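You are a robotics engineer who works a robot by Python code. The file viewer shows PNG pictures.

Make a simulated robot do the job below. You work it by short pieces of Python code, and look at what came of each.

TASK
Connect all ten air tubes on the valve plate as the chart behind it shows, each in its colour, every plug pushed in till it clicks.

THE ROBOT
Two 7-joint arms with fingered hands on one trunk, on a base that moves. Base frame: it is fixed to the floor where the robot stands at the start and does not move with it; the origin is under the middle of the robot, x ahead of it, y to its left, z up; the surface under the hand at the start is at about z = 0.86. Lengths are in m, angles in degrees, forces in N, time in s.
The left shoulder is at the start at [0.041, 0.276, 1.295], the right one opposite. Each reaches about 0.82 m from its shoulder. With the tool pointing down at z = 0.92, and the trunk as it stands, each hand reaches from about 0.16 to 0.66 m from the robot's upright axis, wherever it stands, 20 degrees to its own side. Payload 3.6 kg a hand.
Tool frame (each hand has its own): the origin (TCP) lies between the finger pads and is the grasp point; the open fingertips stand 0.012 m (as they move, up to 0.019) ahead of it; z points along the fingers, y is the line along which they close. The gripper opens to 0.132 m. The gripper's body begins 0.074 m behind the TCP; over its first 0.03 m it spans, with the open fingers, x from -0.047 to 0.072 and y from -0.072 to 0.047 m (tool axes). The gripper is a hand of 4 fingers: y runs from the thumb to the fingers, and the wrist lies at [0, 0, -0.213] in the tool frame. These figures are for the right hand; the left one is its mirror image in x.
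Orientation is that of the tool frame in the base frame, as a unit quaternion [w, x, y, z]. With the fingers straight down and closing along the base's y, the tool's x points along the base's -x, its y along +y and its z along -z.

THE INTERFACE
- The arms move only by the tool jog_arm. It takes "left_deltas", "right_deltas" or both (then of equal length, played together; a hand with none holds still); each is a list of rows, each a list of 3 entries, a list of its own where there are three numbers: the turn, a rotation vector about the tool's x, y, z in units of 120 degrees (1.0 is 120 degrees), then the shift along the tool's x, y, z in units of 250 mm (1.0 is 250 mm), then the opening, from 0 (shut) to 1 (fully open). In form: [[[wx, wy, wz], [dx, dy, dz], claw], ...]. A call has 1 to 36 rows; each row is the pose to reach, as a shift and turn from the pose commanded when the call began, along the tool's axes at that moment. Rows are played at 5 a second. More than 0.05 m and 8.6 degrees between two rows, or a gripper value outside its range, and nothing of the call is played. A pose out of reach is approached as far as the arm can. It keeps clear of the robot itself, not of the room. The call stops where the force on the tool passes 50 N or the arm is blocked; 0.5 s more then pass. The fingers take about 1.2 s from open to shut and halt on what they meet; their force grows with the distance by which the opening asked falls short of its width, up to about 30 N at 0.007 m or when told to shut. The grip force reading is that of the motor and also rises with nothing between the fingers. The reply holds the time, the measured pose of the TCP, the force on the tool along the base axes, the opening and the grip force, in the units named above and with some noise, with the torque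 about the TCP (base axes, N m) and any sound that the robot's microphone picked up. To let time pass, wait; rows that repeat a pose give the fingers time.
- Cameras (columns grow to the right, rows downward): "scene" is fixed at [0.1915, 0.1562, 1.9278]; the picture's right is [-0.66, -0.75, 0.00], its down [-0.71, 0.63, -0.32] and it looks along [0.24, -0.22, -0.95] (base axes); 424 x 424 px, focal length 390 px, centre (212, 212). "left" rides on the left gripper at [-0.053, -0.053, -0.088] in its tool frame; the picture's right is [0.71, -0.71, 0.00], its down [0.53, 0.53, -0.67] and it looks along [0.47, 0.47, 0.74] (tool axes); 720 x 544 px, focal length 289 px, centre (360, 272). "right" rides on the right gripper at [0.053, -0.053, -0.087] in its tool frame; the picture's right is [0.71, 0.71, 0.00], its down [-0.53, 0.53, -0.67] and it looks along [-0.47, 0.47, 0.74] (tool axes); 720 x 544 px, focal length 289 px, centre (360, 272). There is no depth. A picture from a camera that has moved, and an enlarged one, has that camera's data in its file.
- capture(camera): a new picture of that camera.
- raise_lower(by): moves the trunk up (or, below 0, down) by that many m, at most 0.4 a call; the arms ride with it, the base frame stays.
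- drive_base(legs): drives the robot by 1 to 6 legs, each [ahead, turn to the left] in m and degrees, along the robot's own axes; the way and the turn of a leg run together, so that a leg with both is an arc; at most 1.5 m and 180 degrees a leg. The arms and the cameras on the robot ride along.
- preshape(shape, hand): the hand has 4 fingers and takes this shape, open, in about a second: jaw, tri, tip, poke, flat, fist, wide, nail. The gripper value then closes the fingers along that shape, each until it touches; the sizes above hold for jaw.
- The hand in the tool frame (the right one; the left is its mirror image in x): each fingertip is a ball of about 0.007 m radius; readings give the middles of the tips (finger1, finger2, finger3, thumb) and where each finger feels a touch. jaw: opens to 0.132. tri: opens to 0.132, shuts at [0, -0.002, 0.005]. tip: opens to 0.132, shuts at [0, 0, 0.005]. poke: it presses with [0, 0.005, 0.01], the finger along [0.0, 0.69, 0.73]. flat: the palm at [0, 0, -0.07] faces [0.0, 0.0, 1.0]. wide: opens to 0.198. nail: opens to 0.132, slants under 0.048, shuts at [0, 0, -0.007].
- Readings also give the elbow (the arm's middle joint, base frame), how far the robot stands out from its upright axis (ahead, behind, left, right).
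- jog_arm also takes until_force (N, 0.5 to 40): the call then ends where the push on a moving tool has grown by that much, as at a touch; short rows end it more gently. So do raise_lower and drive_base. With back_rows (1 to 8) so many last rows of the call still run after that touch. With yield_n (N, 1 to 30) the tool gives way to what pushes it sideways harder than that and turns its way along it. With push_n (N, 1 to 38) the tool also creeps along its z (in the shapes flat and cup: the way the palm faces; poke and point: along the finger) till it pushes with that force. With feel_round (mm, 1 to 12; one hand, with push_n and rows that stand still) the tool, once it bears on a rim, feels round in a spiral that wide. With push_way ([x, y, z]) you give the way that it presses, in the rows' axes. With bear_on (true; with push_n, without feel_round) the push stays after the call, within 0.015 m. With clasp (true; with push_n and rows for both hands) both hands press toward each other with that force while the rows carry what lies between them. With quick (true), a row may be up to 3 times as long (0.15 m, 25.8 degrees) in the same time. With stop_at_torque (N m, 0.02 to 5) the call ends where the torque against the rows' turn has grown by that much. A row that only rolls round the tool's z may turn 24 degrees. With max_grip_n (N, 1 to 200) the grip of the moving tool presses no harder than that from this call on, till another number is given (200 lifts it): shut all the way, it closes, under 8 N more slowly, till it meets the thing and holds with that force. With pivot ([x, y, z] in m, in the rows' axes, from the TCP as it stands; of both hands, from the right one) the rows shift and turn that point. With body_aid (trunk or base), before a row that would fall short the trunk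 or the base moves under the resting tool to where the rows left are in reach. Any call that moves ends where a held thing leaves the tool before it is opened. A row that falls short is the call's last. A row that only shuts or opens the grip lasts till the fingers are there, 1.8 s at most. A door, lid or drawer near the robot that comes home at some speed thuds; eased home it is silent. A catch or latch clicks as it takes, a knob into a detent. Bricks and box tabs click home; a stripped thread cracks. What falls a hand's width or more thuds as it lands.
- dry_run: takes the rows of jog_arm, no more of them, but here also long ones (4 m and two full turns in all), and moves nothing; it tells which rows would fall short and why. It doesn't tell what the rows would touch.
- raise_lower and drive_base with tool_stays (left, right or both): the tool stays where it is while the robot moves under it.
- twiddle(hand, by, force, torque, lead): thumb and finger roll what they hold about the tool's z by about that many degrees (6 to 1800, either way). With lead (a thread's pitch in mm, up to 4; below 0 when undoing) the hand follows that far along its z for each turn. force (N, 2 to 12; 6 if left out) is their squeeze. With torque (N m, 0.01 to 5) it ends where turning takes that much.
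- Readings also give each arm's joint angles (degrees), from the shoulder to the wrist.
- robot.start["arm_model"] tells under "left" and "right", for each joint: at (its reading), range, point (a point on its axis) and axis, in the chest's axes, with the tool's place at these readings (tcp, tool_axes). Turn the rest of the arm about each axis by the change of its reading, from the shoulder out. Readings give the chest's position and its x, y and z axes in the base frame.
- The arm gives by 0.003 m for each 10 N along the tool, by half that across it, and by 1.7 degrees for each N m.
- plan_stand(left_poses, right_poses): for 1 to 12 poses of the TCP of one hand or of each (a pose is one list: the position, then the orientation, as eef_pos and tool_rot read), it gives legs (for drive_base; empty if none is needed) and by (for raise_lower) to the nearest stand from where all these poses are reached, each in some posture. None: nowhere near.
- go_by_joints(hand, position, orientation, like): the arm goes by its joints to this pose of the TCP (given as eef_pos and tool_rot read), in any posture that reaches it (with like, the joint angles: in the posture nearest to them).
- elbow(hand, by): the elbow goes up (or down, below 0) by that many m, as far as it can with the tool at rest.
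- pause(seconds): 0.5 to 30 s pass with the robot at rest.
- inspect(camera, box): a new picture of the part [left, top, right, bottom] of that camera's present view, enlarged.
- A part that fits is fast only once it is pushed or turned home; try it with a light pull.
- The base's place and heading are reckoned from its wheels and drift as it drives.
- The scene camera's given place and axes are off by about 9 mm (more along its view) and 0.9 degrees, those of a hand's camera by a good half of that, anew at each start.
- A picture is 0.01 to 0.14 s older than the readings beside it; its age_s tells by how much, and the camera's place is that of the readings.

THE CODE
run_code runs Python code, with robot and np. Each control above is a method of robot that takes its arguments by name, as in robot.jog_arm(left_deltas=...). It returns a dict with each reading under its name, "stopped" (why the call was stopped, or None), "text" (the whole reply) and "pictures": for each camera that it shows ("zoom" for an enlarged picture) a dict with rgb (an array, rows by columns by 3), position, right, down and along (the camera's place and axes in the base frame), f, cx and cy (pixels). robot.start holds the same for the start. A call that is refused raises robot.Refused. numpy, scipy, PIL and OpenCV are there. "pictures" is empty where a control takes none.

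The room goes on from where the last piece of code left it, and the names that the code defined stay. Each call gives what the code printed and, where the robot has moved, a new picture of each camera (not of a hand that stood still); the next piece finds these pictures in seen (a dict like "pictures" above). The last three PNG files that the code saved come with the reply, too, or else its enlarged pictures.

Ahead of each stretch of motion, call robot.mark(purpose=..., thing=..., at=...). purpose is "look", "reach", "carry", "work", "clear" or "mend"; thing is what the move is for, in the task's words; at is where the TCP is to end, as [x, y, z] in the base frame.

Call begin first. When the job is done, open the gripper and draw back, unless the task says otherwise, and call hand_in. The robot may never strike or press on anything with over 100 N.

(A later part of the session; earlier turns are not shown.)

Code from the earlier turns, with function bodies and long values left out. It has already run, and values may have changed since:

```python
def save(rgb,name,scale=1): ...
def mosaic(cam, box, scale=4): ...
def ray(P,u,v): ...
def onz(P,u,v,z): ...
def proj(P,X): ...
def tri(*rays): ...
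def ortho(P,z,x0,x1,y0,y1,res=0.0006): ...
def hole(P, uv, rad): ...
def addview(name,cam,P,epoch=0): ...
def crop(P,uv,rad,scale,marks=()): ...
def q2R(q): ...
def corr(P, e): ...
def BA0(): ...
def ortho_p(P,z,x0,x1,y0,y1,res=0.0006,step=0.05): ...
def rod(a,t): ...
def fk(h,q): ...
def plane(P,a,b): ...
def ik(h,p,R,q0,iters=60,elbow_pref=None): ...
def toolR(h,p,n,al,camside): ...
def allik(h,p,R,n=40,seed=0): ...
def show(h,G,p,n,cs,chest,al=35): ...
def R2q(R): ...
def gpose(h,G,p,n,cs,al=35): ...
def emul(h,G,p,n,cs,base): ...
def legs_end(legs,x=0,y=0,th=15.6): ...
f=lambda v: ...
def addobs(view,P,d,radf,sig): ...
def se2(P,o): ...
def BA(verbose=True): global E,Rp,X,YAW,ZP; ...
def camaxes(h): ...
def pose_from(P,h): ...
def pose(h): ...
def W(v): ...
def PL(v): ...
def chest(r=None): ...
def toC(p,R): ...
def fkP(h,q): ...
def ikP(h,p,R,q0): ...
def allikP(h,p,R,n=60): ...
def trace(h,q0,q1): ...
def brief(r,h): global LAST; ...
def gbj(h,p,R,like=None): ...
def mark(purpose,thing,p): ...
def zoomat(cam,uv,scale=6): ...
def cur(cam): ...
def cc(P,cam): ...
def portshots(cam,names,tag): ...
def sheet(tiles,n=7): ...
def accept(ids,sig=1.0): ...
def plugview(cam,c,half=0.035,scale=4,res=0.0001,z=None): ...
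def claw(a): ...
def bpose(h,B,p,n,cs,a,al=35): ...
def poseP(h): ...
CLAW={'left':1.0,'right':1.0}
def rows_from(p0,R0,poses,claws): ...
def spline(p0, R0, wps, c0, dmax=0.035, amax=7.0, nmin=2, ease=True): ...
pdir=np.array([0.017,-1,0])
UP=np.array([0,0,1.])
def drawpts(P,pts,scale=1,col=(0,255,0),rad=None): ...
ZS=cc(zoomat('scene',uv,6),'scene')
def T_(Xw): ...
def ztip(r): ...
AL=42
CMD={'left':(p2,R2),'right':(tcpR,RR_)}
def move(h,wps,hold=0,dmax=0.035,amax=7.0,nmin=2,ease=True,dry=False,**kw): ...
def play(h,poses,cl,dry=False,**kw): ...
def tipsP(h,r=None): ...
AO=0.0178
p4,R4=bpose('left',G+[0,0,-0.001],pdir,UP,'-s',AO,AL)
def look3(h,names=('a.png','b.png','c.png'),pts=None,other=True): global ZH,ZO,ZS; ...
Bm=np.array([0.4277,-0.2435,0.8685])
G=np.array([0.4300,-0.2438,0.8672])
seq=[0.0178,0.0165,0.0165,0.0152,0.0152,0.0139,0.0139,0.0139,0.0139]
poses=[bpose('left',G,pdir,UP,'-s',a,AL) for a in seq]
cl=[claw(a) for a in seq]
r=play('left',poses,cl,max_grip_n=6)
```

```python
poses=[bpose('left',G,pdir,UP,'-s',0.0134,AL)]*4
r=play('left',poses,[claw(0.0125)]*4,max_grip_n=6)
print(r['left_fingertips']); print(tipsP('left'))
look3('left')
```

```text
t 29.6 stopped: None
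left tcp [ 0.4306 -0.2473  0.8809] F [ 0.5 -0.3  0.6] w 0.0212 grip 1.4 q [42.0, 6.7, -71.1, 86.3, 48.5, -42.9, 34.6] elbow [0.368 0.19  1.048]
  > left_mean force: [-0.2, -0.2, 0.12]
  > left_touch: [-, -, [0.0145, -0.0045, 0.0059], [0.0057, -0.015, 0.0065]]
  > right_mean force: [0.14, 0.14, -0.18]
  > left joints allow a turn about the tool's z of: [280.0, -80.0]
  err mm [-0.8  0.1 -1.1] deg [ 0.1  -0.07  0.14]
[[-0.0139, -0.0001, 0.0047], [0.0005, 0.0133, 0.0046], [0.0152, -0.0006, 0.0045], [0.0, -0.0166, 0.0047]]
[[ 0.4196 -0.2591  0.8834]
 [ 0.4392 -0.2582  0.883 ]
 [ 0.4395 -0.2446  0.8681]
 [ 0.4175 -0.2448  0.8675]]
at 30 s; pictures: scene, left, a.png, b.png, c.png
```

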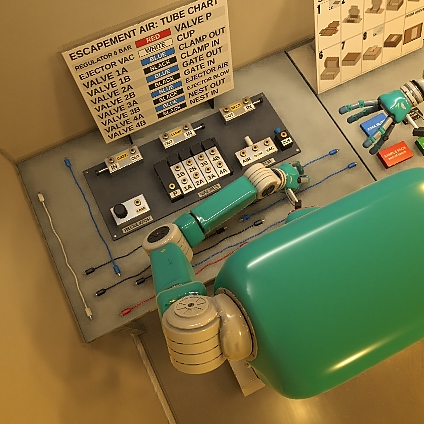

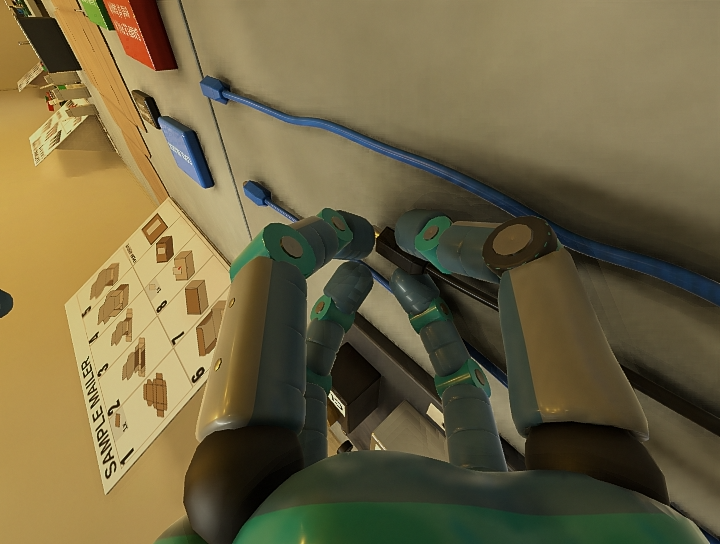

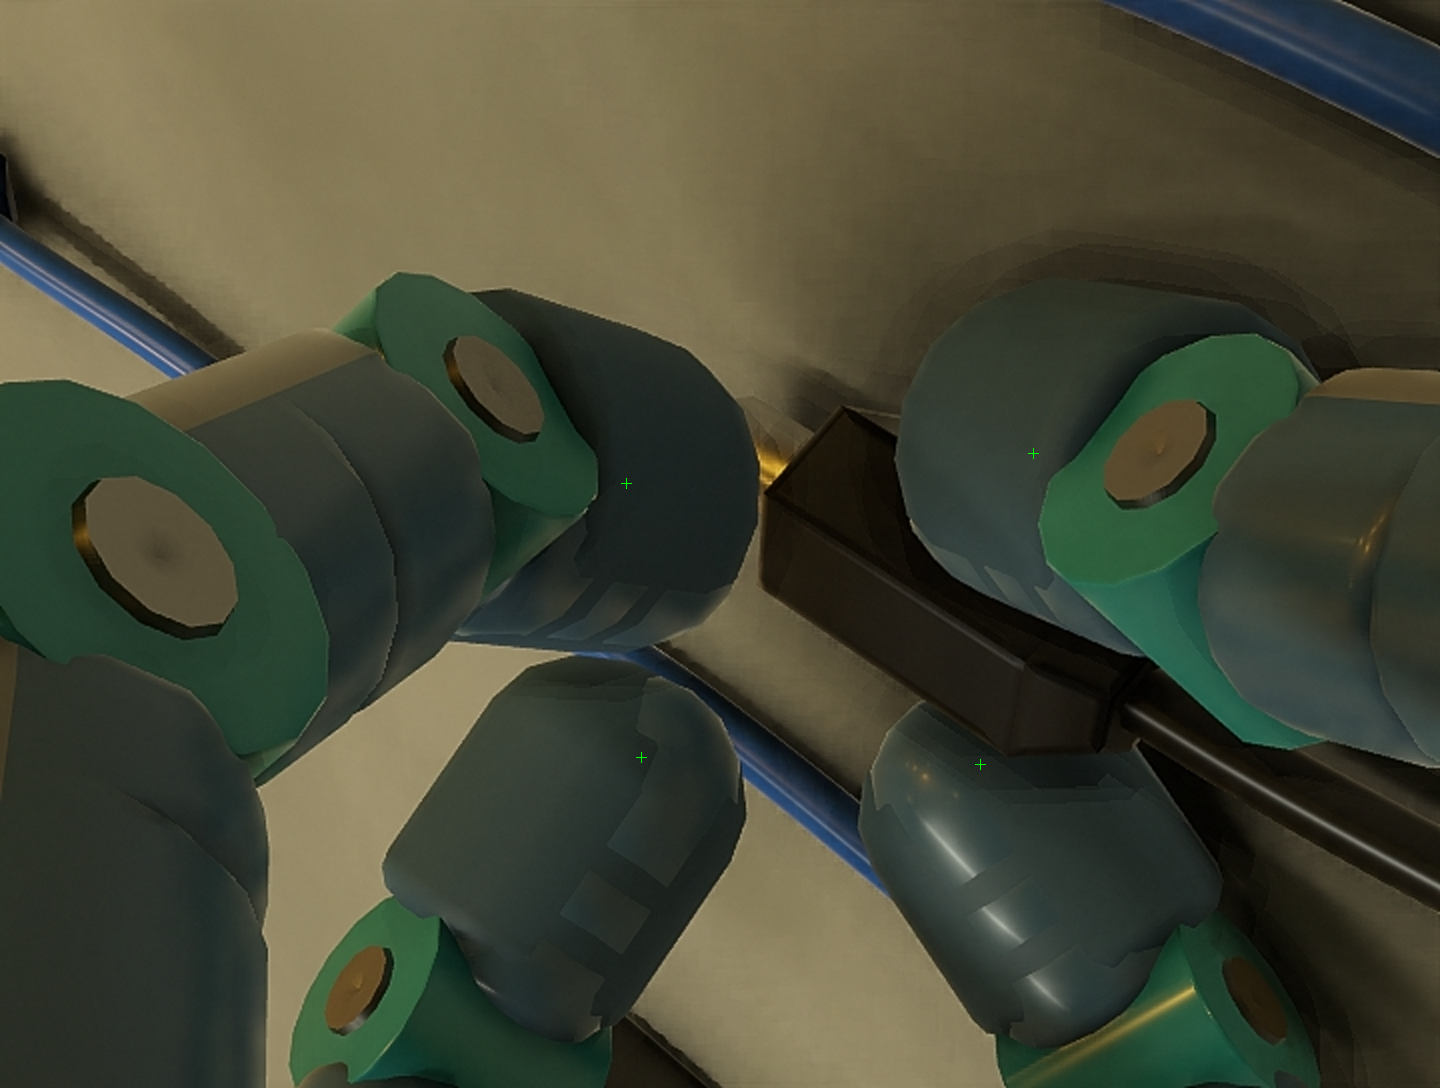

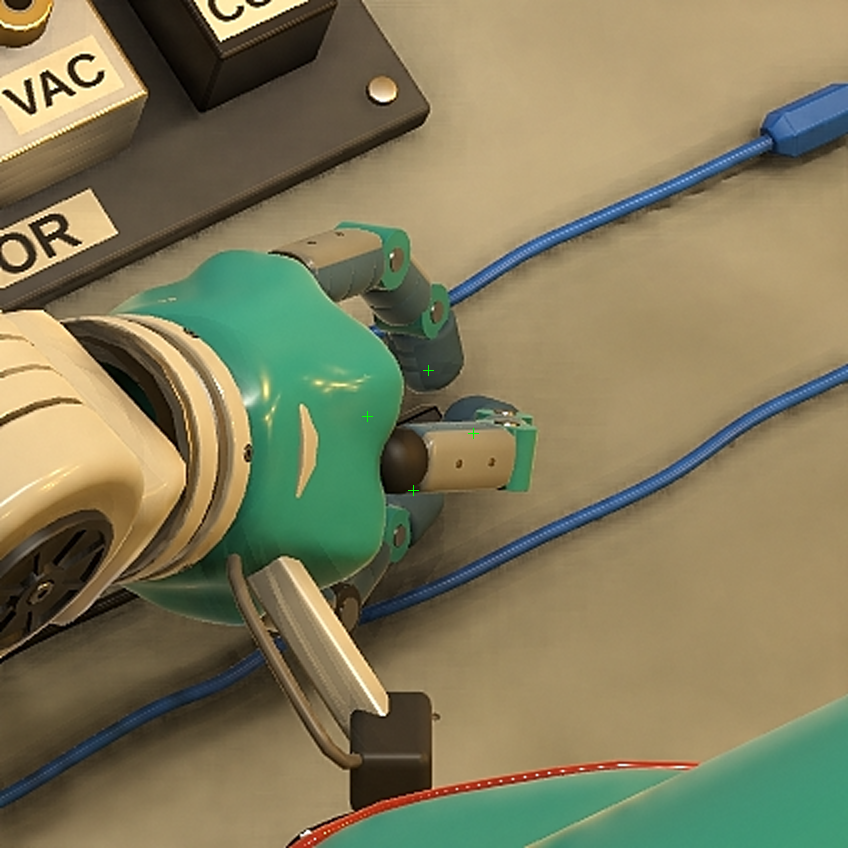

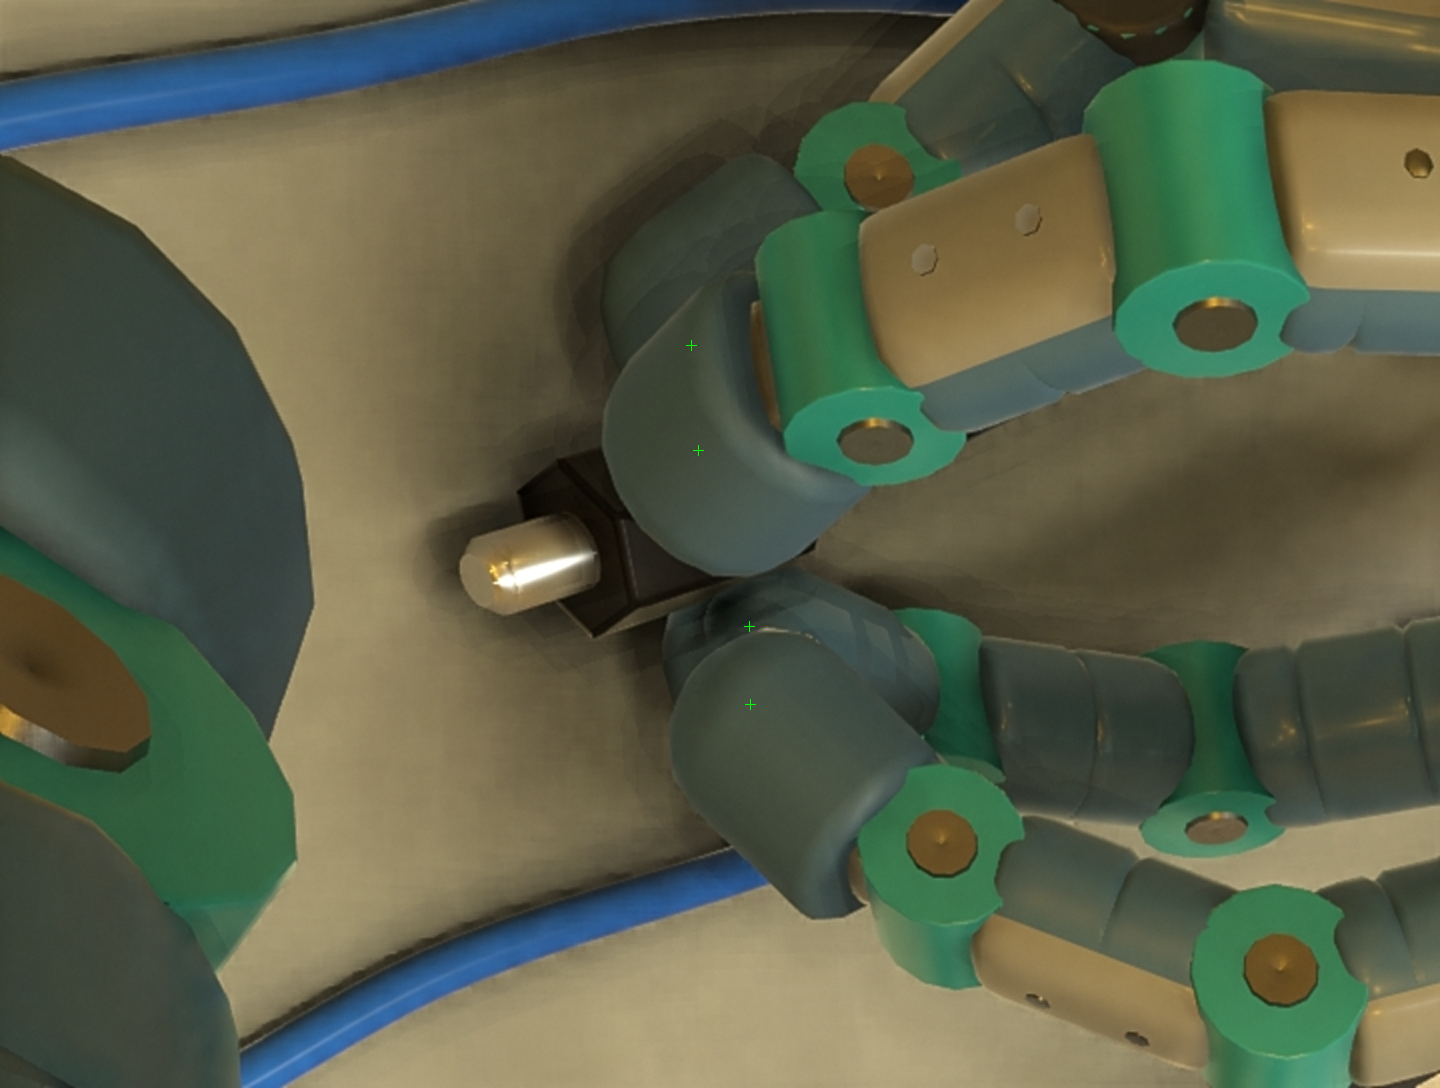

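```python
poses=[bpose('left',G,pdir,UP,'-s',0.0130,AL)]*5
r=play('left',poses,[claw(0.0112)]*5,max_grip_n=6)
print(r['left_fingertips']); print(tipsP('left'))
look3('left')
```

```text
t 31.1 stopped: None
left tcp [ 0.4309 -0.2472  0.8811] F [ 0.4 -0.4  1.6] w 0.0178 grip 2.3 q [41.9, 6.8, -71.1, 86.4, 48.6, -42.8, 34.4] elbow [0.367 0.194 1.046]
  > left_mean force: [0.37, -0.29, 1.29]
  > left_touch: [-, -, [0.0112, -0.0044, 0.0058], [0.0032, -0.0132, 0.0067]]
  > right_mean force: [-0.06, 0.01, -0.02]
  > left joints allow a turn about the tool's z of: [280.0, -80.0]
  err mm [-0.3  1.3 -1.3] deg [-0.01 -0.06  0.22]
[[-0.0121, -0.0002, 0.0037], [0.0001, 0.0128, 0.0041], [0.0133, 0.0005, 0.004], [0.0003, -0.014, 0.0044]]
[[ 0.4212 -0.256   0.8827]
 [ 0.4391 -0.2563  0.8828]
 [ 0.4395 -0.2442  0.8695]
 [ 0.42   -0.2442  0.8684]]
at 31 s; pictures: scene, left, a.png, b.png, c.png
```

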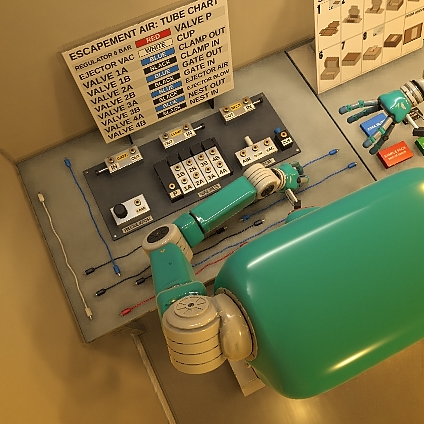

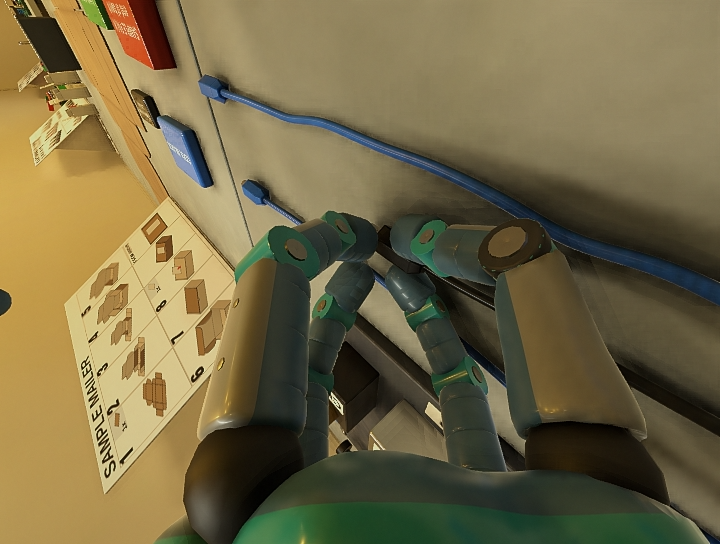

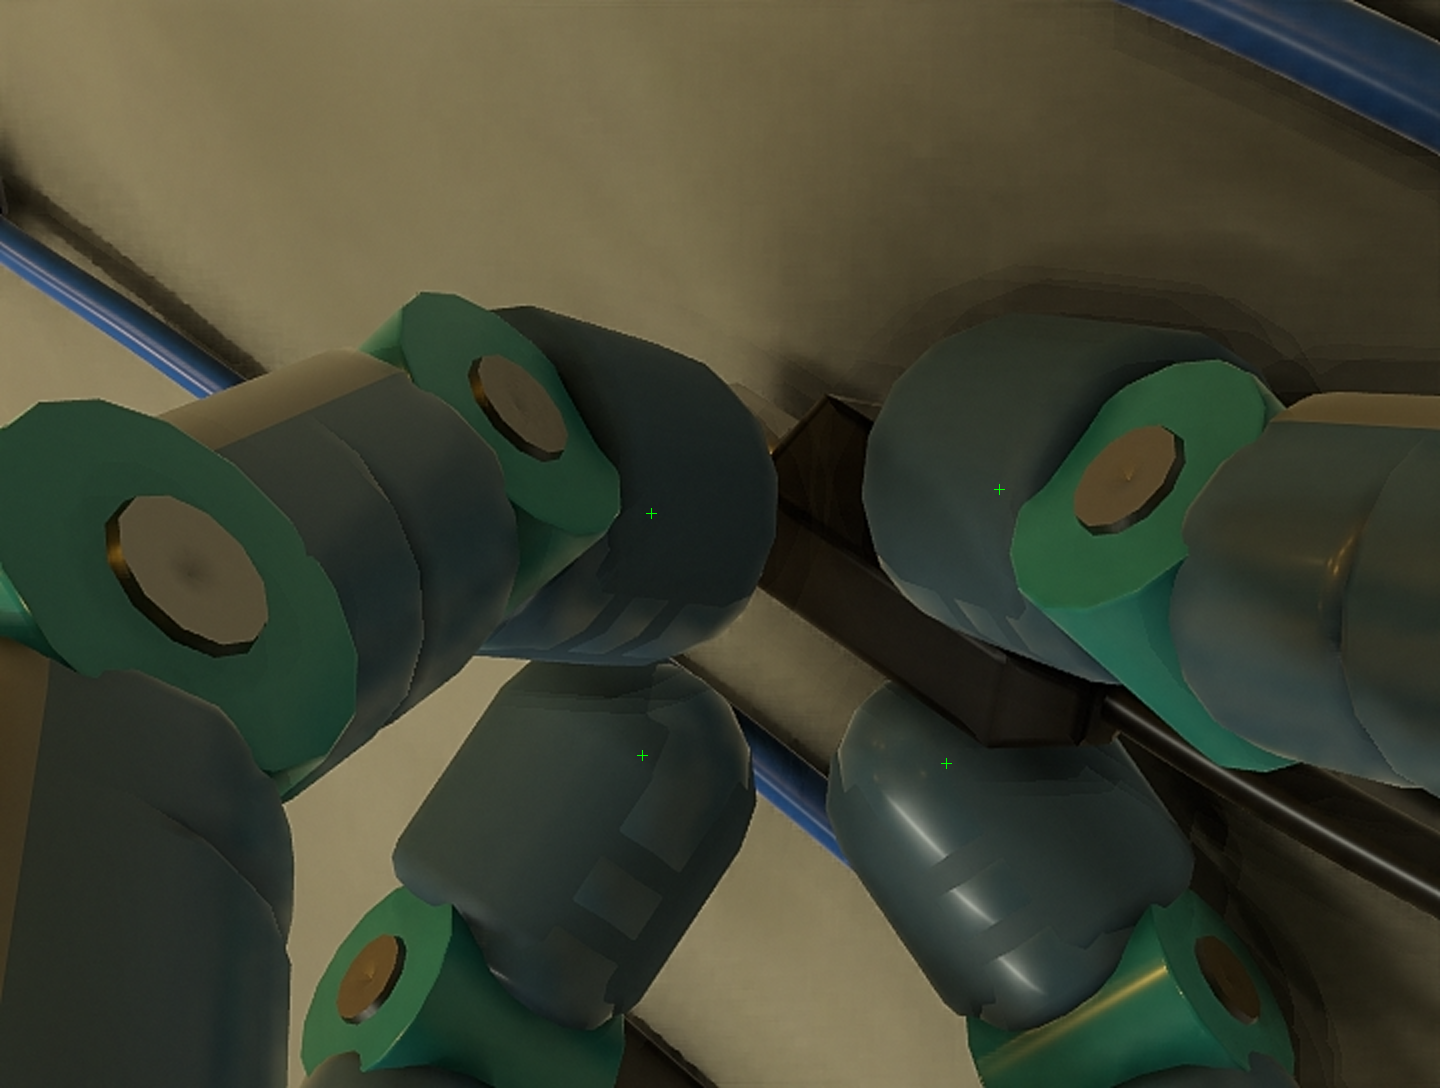

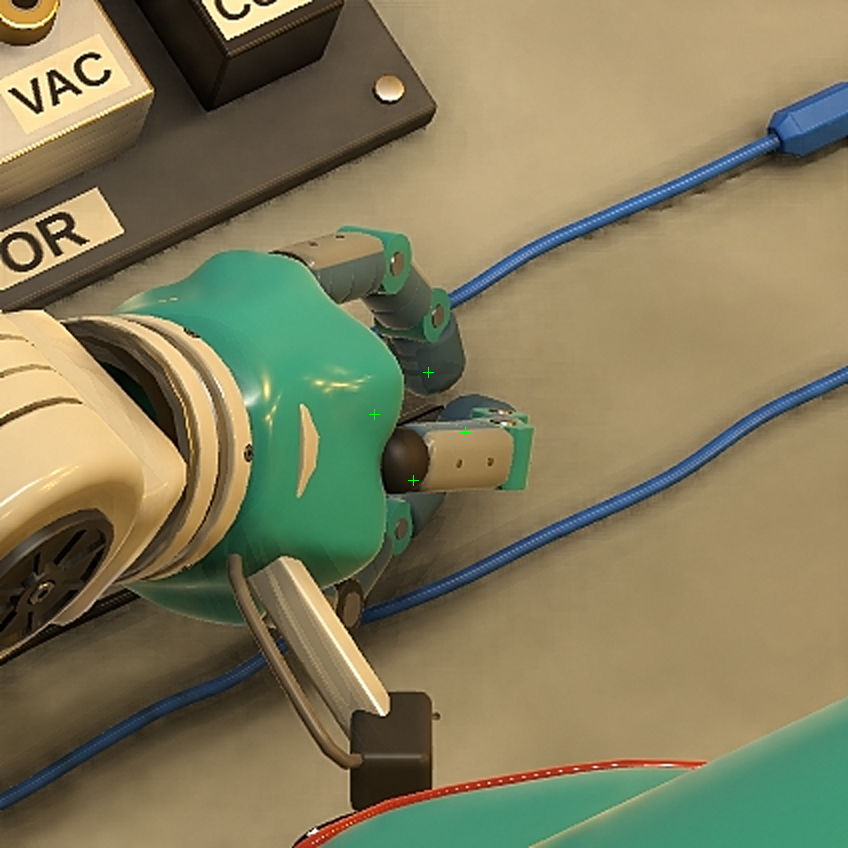

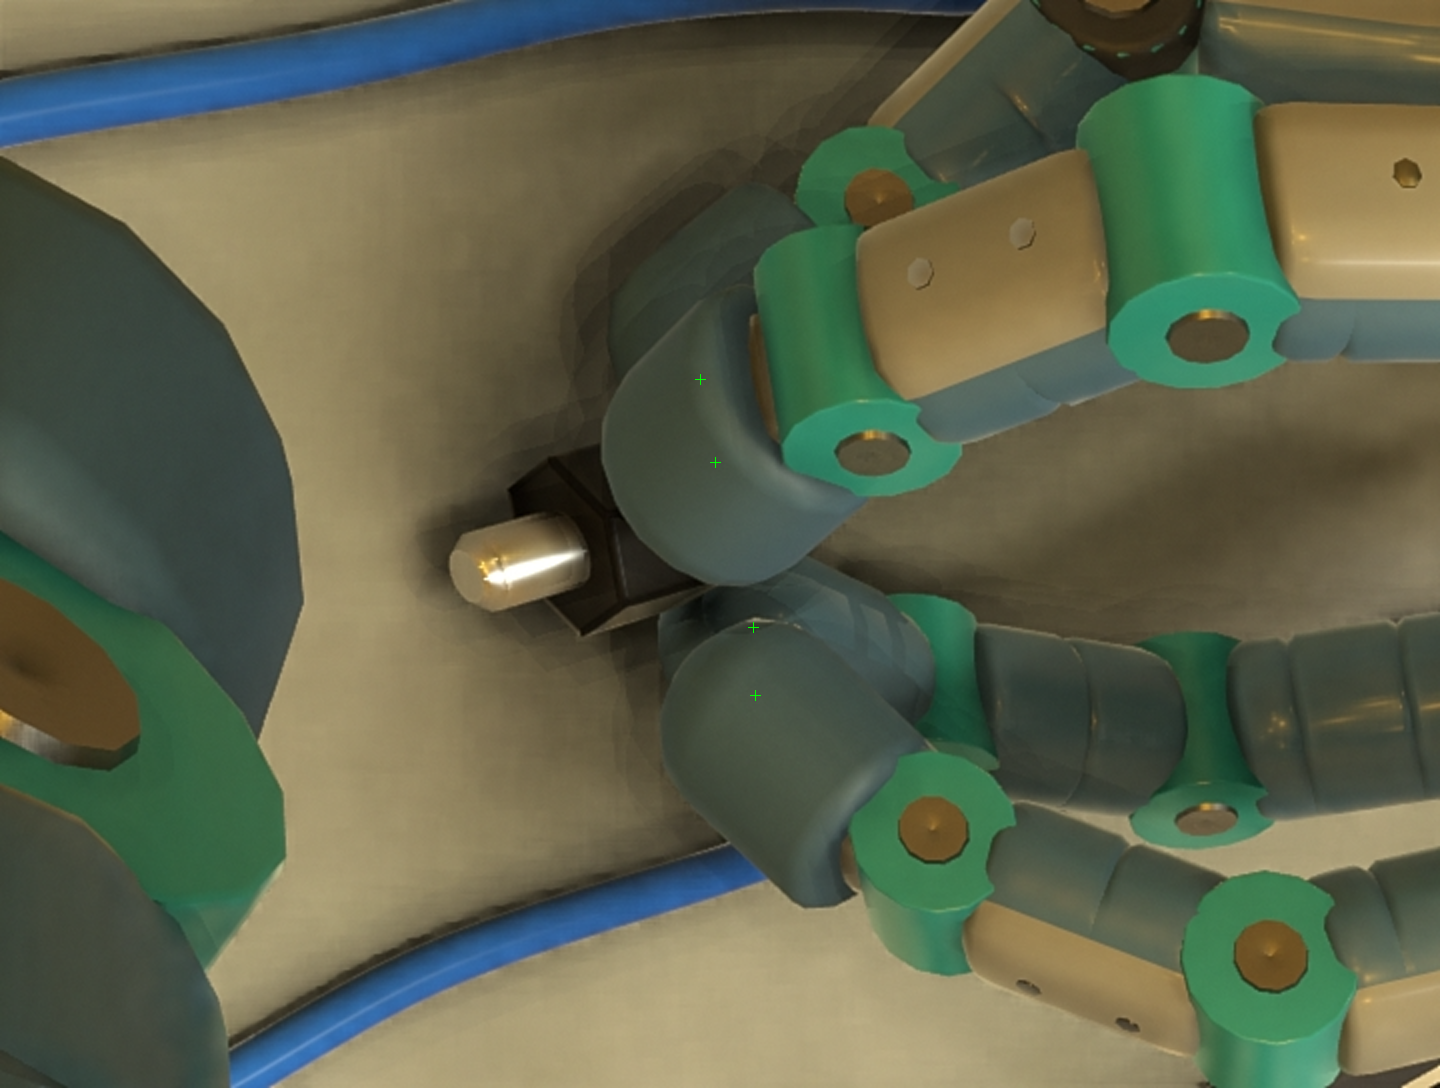

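```python
mark('carry','black tube for VALVE 4B - NEST IN',CMD['left'][0]+[0,0,0.02])
p,R=CMD['left']
r=move('left',[(p+[0,0.004,0.02],R)],dmax=0.006,hold=1)
print(r['left_fingertips']); print(tipsP('left'))
look3('left')
```

```text
t 32.8 stopped: None
left tcp [ 0.4307 -0.2442  0.9001] F [ 0.5 -0.2 -1.2] w 0.0147 grip 1.2 q [42.7, 7.9, -69.9, 90.2, 48.0, -45.7, 36.6] elbow [0.373 0.201 1.048]
  > left_touch: [-, -, [0.0117, -0.0032, 0.0108], [0.004, -0.0113, 0.0063]]
  > left joints allow a turn about the tool's z of: [280.0, -90.0]
  err mm [-0.3 -0.7 -1.6] deg [ 0.11 -0.02  0.05]
[[-0.0102, 0.0001, 0.0041], [0.0003, 0.0116, 0.0045], [0.0142, -0.0001, 0.0051], [0.0001, -0.0133, 0.0053]]
[[ 0.4228 -0.2536  0.9013]
 [ 0.4384 -0.254   0.9015]
 [ 0.4397 -0.2423  0.8877]
 [ 0.4204 -0.2432  0.888 ]]
at 33 s; pictures: scene, left, a.png, b.png, c.png
```

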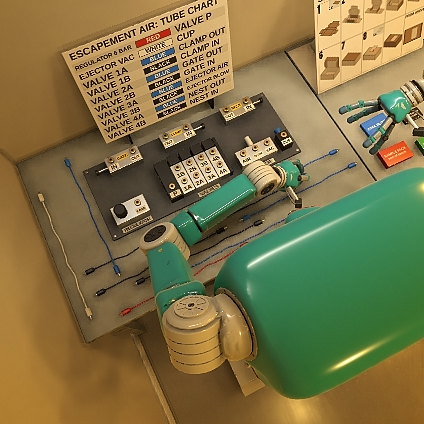

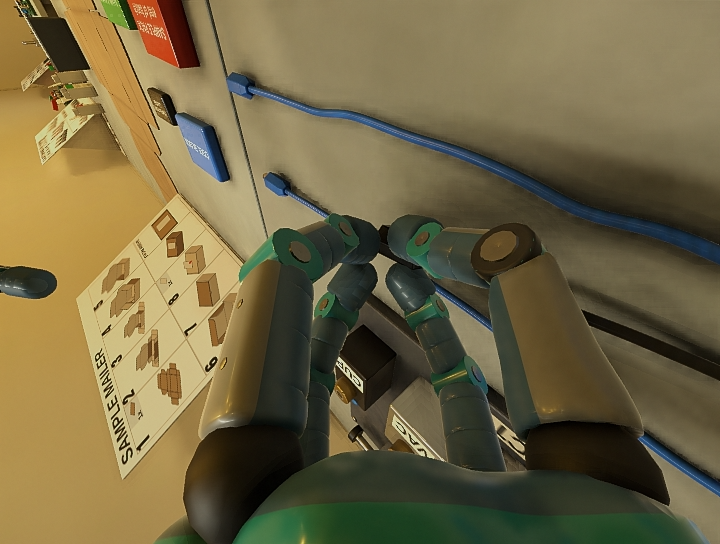

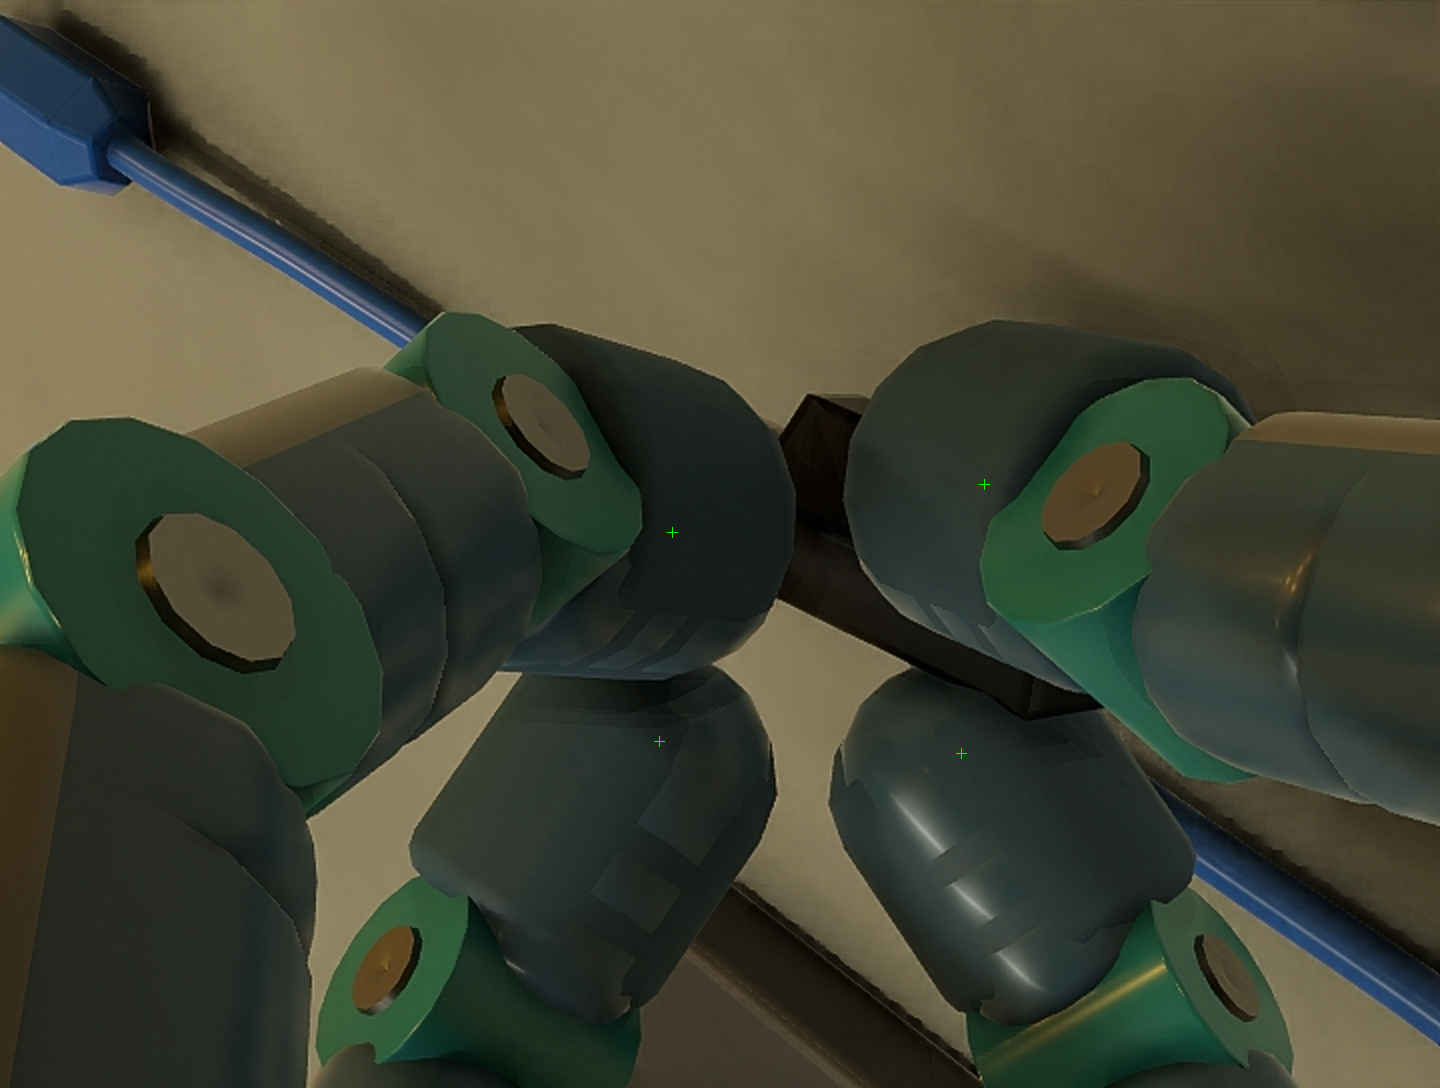

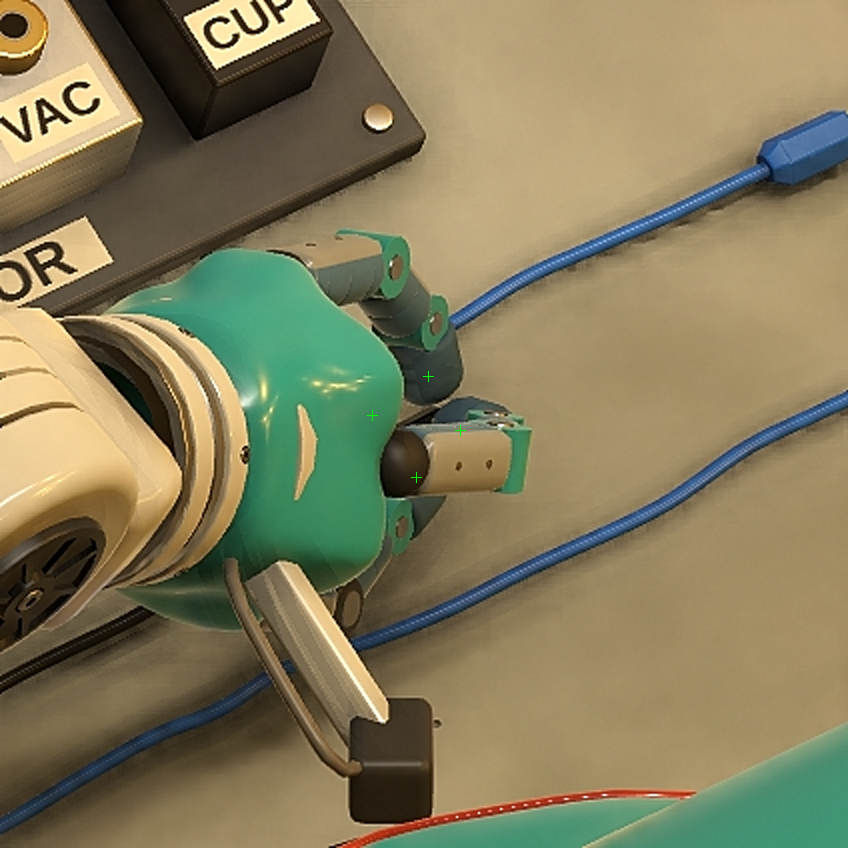

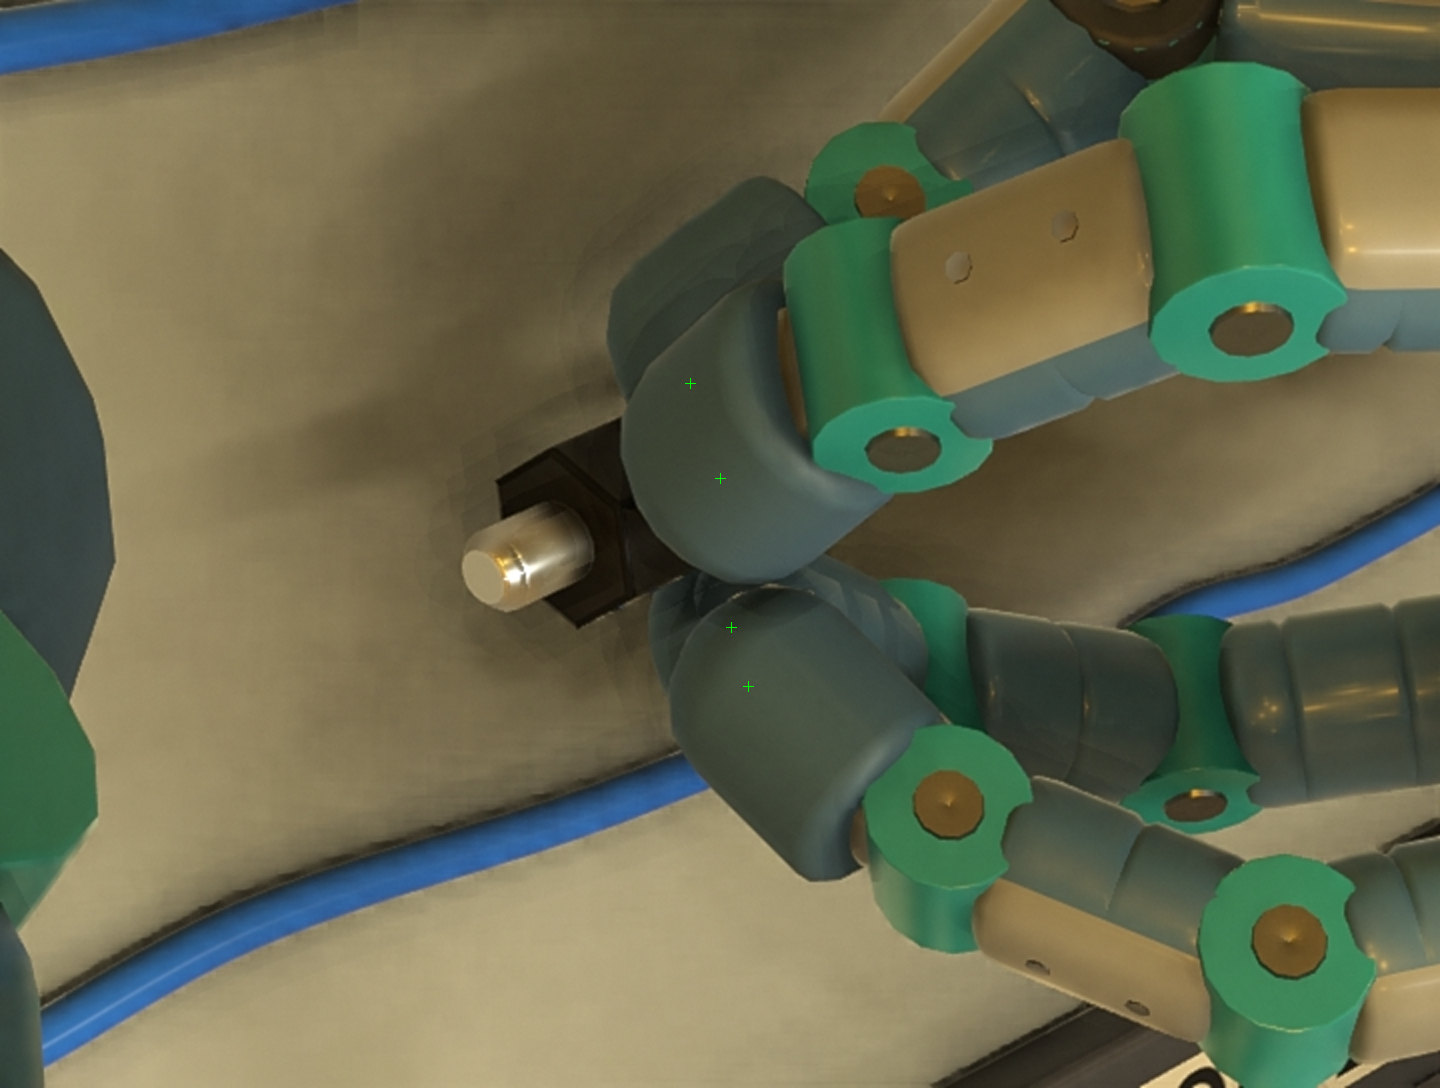

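```python
mark('mend','black tube for VALVE 4B - NEST IN',CMD['left'][0]-[0,0,0.02])
CMD['left']=poseP('left')
AL=45
G=np.array([0.4300,-0.2425,0.8685])
pa=bpose('left',G+[0,0,0.010],pdir,UP,'-s',0.0097,43); pb=bpose('left',G+[0,0,0.002],pdir,UP,'-s',0.0097,44); pc=bpose('left',G+[0,0,0.0005],pdir,UP,'-s',0.0155,AL)
r=play('left',[pa,pb,pb,pc,pc,pc,pc],[CLAW['left']]*3+[claw(0.0155)]*4)
print(tipsP('left'))
CMD['left']=poseP('left')
p,R=CMD['left']
r=move('left',[(p+[0,0,-0.010],R)],dmax=0.002,until_force=7)
print(r['left_fingertips']); print(tipsP('left'))
look3('left')
```

```text
t 34.4 stopped: None
left tcp [ 0.4298 -0.2468  0.8841] F [ 0.3 -0.2  0.1] w 0.0299 grip 0.0 q [43.3, 6.1, -70.8, 87.0, 47.8, -46.9, 36.6] elbow [0.372 0.188 1.047]
  > left_mean force: [0.13, 0.12, 0.0]
  > right_mean force: [0.14, -0.01, -0.17]
  > left joints allow a turn about the tool's z of: [270.0, -80.0]
  err mm [-0.1  3.2  0.8] deg [-0.06  0.04  0.16]
[[ 0.4142 -0.2615  0.8911]
 [ 0.4452 -0.261   0.892 ]
 [ 0.4457 -0.2391  0.8696]
 [ 0.4141 -0.2395  0.8705]]
t 36.2 stopped: stopped in row 7 (left hand): the force on the tool changed by as much as was asked; the commanded pose now lies on the row's line, as far along as the tool got
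left tcp [ 0.4297 -0.2487  0.8832] F [0.4 0.2 4.3] w 0.0289 grip 0.1 q [43.0, 5.8, -70.9, 86.1, 48.1, -45.9, 35.6] elbow [0.37  0.186 1.047]
  > left_touch: [-, -, [0.027, -0.004, 0.0092], [0.0038, -0.0222, 0.0132]]
  > left joints allow a turn about the tool's z of: [270.0, -70.0]
  > stopped in row 7 (left hand): the force on the tool changed by as much as was asked; the commanded pose now lies on the row's line, as far along as the tool got
  err mm [ 0.6 -2.9  7.1] deg [-0.51 -0.15 -0.26]
[[-0.0221, -0.0008, 0.0055], [-0.0007, 0.0217, 0.0049], [0.0221, 0.0002, 0.0052], [0.0002, -0.0195, 0.005]]
[[ 0.4147 -0.2643  0.8883]
 [ 0.4458 -0.2639  0.8893]
 [ 0.4464 -0.2422  0.8667]
 [ 0.417  -0.2436  0.8679]]
at 36 s; pictures: scene, left, a.png, b.png, c.png
```

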